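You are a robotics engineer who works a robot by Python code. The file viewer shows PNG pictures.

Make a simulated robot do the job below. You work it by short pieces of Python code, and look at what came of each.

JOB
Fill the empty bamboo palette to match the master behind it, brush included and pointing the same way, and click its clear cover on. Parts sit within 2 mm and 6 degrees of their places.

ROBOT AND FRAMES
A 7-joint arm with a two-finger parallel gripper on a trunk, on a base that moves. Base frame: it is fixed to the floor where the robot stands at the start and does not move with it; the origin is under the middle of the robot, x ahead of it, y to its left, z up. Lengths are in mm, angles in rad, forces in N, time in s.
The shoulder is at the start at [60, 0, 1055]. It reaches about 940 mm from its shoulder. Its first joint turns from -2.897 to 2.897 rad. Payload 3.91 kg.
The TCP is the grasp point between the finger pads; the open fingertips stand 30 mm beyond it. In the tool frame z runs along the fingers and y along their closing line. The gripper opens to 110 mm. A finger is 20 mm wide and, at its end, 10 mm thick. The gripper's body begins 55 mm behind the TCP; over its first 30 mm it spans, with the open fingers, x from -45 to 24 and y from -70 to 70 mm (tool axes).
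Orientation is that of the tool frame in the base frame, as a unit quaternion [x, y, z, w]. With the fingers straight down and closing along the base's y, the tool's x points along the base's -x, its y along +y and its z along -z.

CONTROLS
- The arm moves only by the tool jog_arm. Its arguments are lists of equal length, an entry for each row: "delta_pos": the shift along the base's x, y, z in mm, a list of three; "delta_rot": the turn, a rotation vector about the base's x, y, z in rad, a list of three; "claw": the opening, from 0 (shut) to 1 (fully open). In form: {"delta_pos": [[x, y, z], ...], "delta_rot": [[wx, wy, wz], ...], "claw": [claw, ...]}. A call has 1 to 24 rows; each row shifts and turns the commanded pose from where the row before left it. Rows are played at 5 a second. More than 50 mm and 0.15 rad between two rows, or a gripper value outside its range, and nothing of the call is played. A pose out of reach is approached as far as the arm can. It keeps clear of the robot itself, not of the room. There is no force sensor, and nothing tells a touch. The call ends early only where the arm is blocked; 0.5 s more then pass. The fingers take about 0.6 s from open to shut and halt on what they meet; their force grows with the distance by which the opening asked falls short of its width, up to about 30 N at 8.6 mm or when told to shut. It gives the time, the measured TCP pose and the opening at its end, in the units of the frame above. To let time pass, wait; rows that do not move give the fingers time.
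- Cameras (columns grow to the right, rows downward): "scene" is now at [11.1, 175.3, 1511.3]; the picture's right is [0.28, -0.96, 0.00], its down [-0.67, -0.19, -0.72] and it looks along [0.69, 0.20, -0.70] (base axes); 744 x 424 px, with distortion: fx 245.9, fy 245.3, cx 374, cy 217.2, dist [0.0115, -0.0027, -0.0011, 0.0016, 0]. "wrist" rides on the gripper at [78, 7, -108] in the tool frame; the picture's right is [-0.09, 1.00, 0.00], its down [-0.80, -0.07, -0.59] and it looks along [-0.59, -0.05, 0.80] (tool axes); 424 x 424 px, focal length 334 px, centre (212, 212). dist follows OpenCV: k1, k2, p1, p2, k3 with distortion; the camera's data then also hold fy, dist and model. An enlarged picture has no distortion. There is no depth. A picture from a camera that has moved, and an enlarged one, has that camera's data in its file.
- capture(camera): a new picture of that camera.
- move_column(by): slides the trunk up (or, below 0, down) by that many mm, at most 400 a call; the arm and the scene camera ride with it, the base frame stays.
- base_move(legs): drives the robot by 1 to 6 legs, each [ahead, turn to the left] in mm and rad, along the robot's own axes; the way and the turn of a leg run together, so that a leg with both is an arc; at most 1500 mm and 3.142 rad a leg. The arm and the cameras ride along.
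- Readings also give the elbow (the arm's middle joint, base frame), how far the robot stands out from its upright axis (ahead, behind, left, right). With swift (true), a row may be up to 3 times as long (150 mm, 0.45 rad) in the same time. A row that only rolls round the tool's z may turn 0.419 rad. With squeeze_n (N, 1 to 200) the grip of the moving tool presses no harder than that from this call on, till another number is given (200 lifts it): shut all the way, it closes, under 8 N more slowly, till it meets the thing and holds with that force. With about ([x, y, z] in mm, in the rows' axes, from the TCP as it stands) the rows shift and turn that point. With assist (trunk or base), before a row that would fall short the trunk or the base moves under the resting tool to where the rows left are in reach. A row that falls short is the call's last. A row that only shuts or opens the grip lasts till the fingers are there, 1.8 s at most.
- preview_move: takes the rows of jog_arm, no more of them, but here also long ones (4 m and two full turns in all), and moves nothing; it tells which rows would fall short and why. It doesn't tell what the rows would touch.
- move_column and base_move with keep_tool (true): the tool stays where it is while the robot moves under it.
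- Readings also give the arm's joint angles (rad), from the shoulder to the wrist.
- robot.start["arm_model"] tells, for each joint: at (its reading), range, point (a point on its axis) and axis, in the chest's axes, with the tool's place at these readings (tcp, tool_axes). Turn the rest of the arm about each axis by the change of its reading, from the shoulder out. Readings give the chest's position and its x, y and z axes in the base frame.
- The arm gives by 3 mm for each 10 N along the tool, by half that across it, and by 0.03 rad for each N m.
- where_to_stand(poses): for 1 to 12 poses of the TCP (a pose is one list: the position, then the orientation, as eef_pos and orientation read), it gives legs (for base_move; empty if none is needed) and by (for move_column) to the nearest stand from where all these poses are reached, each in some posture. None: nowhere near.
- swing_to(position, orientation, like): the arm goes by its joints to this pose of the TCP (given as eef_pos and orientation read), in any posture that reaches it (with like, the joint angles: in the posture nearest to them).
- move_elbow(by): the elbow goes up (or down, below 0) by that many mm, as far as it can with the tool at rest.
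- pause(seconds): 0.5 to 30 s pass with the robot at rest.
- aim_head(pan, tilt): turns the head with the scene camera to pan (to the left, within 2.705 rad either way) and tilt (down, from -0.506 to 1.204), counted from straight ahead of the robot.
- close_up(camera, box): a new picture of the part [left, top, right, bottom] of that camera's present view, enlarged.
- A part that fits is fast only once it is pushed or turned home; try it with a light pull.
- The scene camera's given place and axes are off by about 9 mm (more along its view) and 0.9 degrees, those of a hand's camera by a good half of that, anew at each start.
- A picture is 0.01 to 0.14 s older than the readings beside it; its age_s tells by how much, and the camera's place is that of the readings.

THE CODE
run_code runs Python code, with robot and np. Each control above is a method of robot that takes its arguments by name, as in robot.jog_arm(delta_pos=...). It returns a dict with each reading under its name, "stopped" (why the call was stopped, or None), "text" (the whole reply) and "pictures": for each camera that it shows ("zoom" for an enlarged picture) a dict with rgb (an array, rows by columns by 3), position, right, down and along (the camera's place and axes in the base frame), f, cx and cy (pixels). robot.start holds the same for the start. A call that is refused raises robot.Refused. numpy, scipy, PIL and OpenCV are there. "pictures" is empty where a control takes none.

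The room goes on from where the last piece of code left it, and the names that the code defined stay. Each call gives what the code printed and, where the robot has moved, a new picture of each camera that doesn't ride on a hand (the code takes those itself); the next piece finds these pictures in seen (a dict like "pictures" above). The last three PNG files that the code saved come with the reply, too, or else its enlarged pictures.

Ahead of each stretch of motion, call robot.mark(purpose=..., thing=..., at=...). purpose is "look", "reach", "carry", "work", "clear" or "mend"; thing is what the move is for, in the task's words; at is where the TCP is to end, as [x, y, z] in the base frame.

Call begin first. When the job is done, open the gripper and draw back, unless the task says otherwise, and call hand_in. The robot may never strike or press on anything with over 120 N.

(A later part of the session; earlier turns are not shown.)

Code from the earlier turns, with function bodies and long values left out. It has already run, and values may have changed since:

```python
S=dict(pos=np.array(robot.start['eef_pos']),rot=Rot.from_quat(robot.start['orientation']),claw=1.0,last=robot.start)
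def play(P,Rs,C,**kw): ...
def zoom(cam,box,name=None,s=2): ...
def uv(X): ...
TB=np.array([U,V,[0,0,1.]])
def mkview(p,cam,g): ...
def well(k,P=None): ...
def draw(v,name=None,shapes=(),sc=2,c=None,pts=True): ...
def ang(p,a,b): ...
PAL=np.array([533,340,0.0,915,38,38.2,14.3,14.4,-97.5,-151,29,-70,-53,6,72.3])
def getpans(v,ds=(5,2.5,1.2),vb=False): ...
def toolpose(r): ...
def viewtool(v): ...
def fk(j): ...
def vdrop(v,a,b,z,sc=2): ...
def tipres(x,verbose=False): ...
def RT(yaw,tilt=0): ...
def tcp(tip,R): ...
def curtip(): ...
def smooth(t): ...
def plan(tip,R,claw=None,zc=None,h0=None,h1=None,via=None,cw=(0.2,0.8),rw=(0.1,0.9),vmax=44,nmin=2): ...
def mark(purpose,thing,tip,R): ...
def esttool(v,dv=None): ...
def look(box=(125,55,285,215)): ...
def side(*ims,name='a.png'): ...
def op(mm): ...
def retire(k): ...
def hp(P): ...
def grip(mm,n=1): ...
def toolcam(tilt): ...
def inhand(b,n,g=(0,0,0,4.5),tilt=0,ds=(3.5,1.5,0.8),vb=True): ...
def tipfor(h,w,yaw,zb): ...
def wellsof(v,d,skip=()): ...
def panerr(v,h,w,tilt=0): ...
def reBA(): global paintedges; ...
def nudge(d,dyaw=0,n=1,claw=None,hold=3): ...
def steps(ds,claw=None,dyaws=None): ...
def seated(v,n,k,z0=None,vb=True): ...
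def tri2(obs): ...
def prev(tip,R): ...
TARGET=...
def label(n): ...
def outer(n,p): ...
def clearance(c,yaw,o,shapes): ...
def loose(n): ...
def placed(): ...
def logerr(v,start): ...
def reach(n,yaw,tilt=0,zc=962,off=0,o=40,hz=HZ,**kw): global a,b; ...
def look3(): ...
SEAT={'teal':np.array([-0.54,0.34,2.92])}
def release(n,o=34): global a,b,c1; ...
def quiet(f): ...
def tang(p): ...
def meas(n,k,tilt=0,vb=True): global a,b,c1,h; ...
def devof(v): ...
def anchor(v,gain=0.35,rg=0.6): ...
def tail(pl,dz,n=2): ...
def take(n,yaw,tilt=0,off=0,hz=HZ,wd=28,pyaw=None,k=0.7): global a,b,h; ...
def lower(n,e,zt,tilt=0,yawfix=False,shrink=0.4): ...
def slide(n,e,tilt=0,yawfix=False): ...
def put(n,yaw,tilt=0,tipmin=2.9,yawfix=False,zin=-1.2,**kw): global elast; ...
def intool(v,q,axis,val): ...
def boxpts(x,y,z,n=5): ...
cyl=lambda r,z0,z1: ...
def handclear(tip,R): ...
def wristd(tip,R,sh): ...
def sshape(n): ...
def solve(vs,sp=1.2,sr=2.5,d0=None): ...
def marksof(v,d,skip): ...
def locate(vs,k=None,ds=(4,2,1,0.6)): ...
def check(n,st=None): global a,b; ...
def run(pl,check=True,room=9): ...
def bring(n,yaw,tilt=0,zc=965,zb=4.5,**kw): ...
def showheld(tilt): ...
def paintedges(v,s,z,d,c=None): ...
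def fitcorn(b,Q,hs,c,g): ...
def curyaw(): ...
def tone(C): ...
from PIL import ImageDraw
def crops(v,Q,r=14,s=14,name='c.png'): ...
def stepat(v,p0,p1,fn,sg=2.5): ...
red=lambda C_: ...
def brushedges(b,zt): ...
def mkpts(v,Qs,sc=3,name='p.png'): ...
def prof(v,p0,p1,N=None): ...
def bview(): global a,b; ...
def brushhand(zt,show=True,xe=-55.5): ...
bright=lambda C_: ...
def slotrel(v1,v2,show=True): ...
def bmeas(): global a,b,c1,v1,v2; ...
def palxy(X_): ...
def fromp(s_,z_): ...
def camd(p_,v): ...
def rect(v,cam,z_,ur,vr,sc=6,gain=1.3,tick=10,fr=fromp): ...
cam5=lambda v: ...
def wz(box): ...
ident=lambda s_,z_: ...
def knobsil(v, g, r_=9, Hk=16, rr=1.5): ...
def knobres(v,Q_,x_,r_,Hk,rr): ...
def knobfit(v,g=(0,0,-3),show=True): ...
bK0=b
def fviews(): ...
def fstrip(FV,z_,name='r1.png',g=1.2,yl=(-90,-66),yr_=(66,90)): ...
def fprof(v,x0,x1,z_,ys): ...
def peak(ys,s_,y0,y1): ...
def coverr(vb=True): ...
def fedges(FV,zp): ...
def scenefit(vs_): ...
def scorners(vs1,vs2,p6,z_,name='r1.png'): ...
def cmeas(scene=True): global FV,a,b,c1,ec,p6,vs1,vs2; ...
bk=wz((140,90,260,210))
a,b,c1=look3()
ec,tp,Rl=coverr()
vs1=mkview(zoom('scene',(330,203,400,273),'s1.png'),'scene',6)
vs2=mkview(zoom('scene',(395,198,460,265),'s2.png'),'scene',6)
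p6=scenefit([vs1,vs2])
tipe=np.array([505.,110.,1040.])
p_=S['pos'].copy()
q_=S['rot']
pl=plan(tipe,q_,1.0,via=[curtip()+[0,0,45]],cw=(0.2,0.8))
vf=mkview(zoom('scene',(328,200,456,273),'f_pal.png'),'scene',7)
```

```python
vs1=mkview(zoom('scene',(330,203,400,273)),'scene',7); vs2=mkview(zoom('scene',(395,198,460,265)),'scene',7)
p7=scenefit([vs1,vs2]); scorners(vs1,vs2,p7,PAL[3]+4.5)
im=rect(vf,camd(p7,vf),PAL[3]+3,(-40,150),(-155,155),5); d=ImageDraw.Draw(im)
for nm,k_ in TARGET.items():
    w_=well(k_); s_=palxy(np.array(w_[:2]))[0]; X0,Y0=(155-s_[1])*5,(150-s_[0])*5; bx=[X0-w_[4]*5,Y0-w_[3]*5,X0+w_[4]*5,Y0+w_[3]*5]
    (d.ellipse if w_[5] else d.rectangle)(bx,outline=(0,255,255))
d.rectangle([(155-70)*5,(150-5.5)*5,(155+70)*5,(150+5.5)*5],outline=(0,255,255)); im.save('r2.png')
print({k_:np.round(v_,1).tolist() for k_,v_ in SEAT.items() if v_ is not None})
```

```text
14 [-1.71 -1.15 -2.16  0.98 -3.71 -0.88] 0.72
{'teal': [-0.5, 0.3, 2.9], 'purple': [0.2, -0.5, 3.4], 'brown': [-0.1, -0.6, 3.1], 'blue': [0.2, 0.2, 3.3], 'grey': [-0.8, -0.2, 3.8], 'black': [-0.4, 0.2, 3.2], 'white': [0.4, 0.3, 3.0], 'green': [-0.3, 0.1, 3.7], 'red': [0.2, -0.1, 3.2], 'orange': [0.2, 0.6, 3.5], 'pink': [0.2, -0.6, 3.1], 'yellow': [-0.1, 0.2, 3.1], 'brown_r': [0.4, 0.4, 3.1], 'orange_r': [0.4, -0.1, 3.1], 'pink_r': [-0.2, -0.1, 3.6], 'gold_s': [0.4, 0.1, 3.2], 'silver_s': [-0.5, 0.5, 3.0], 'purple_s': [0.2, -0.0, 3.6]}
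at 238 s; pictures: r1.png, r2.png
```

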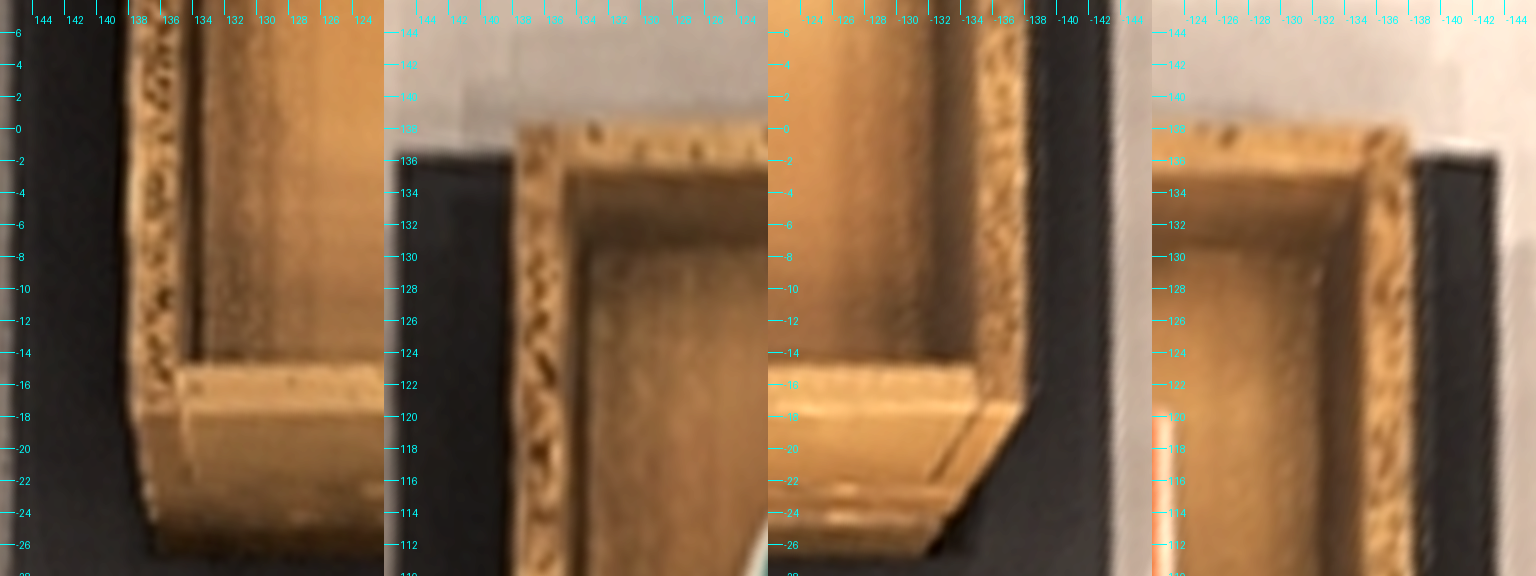

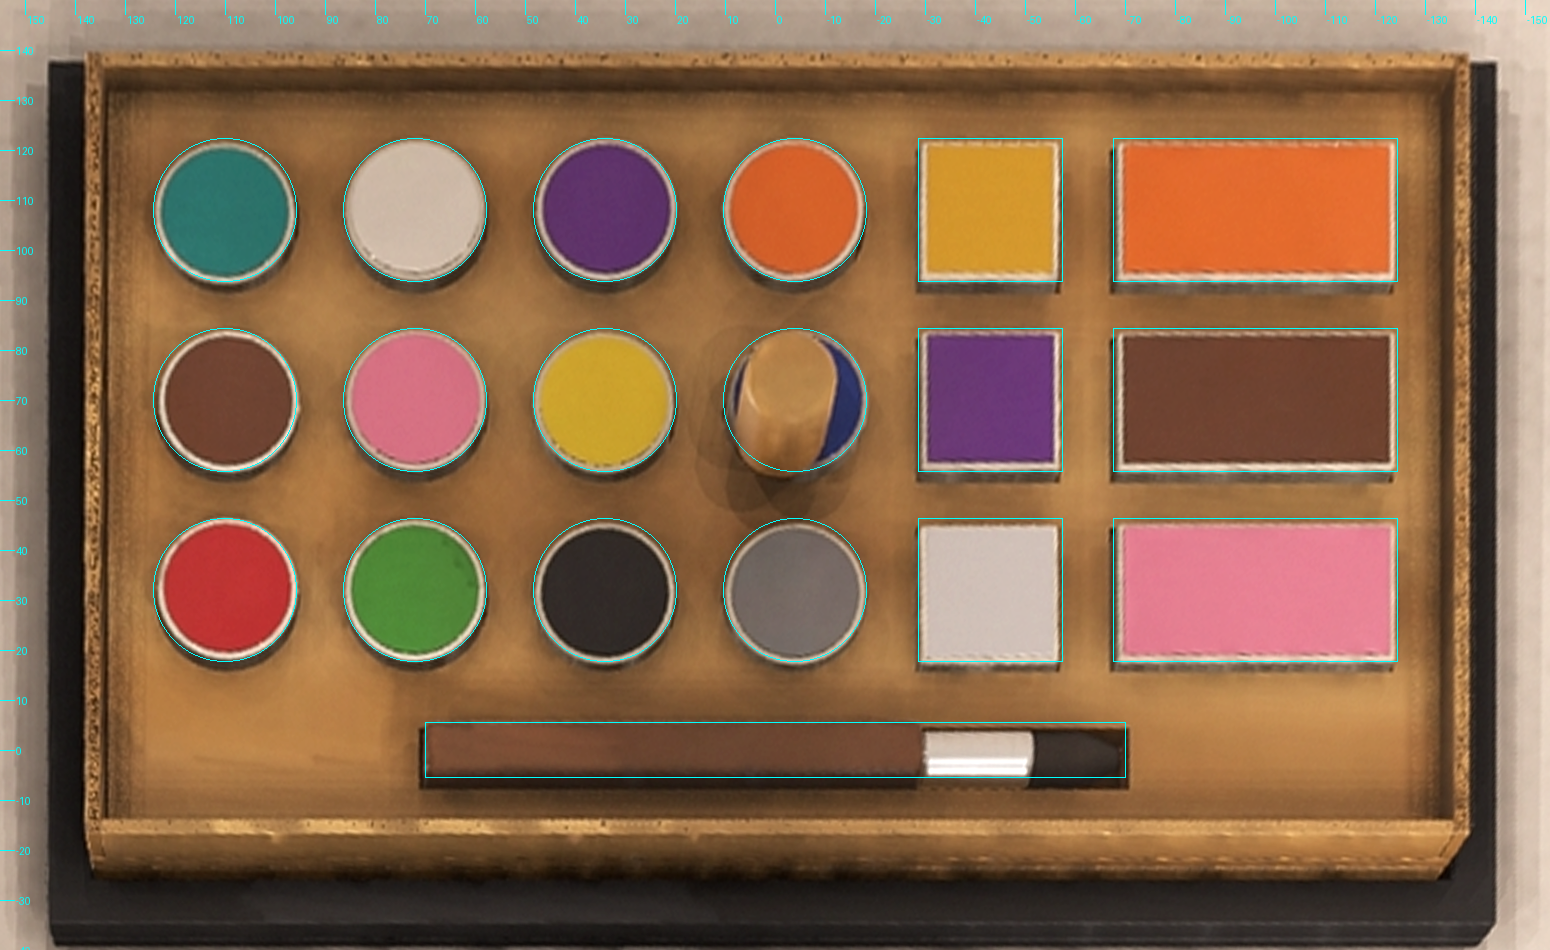

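Request:
hand_in()

```text
Handed in.
```

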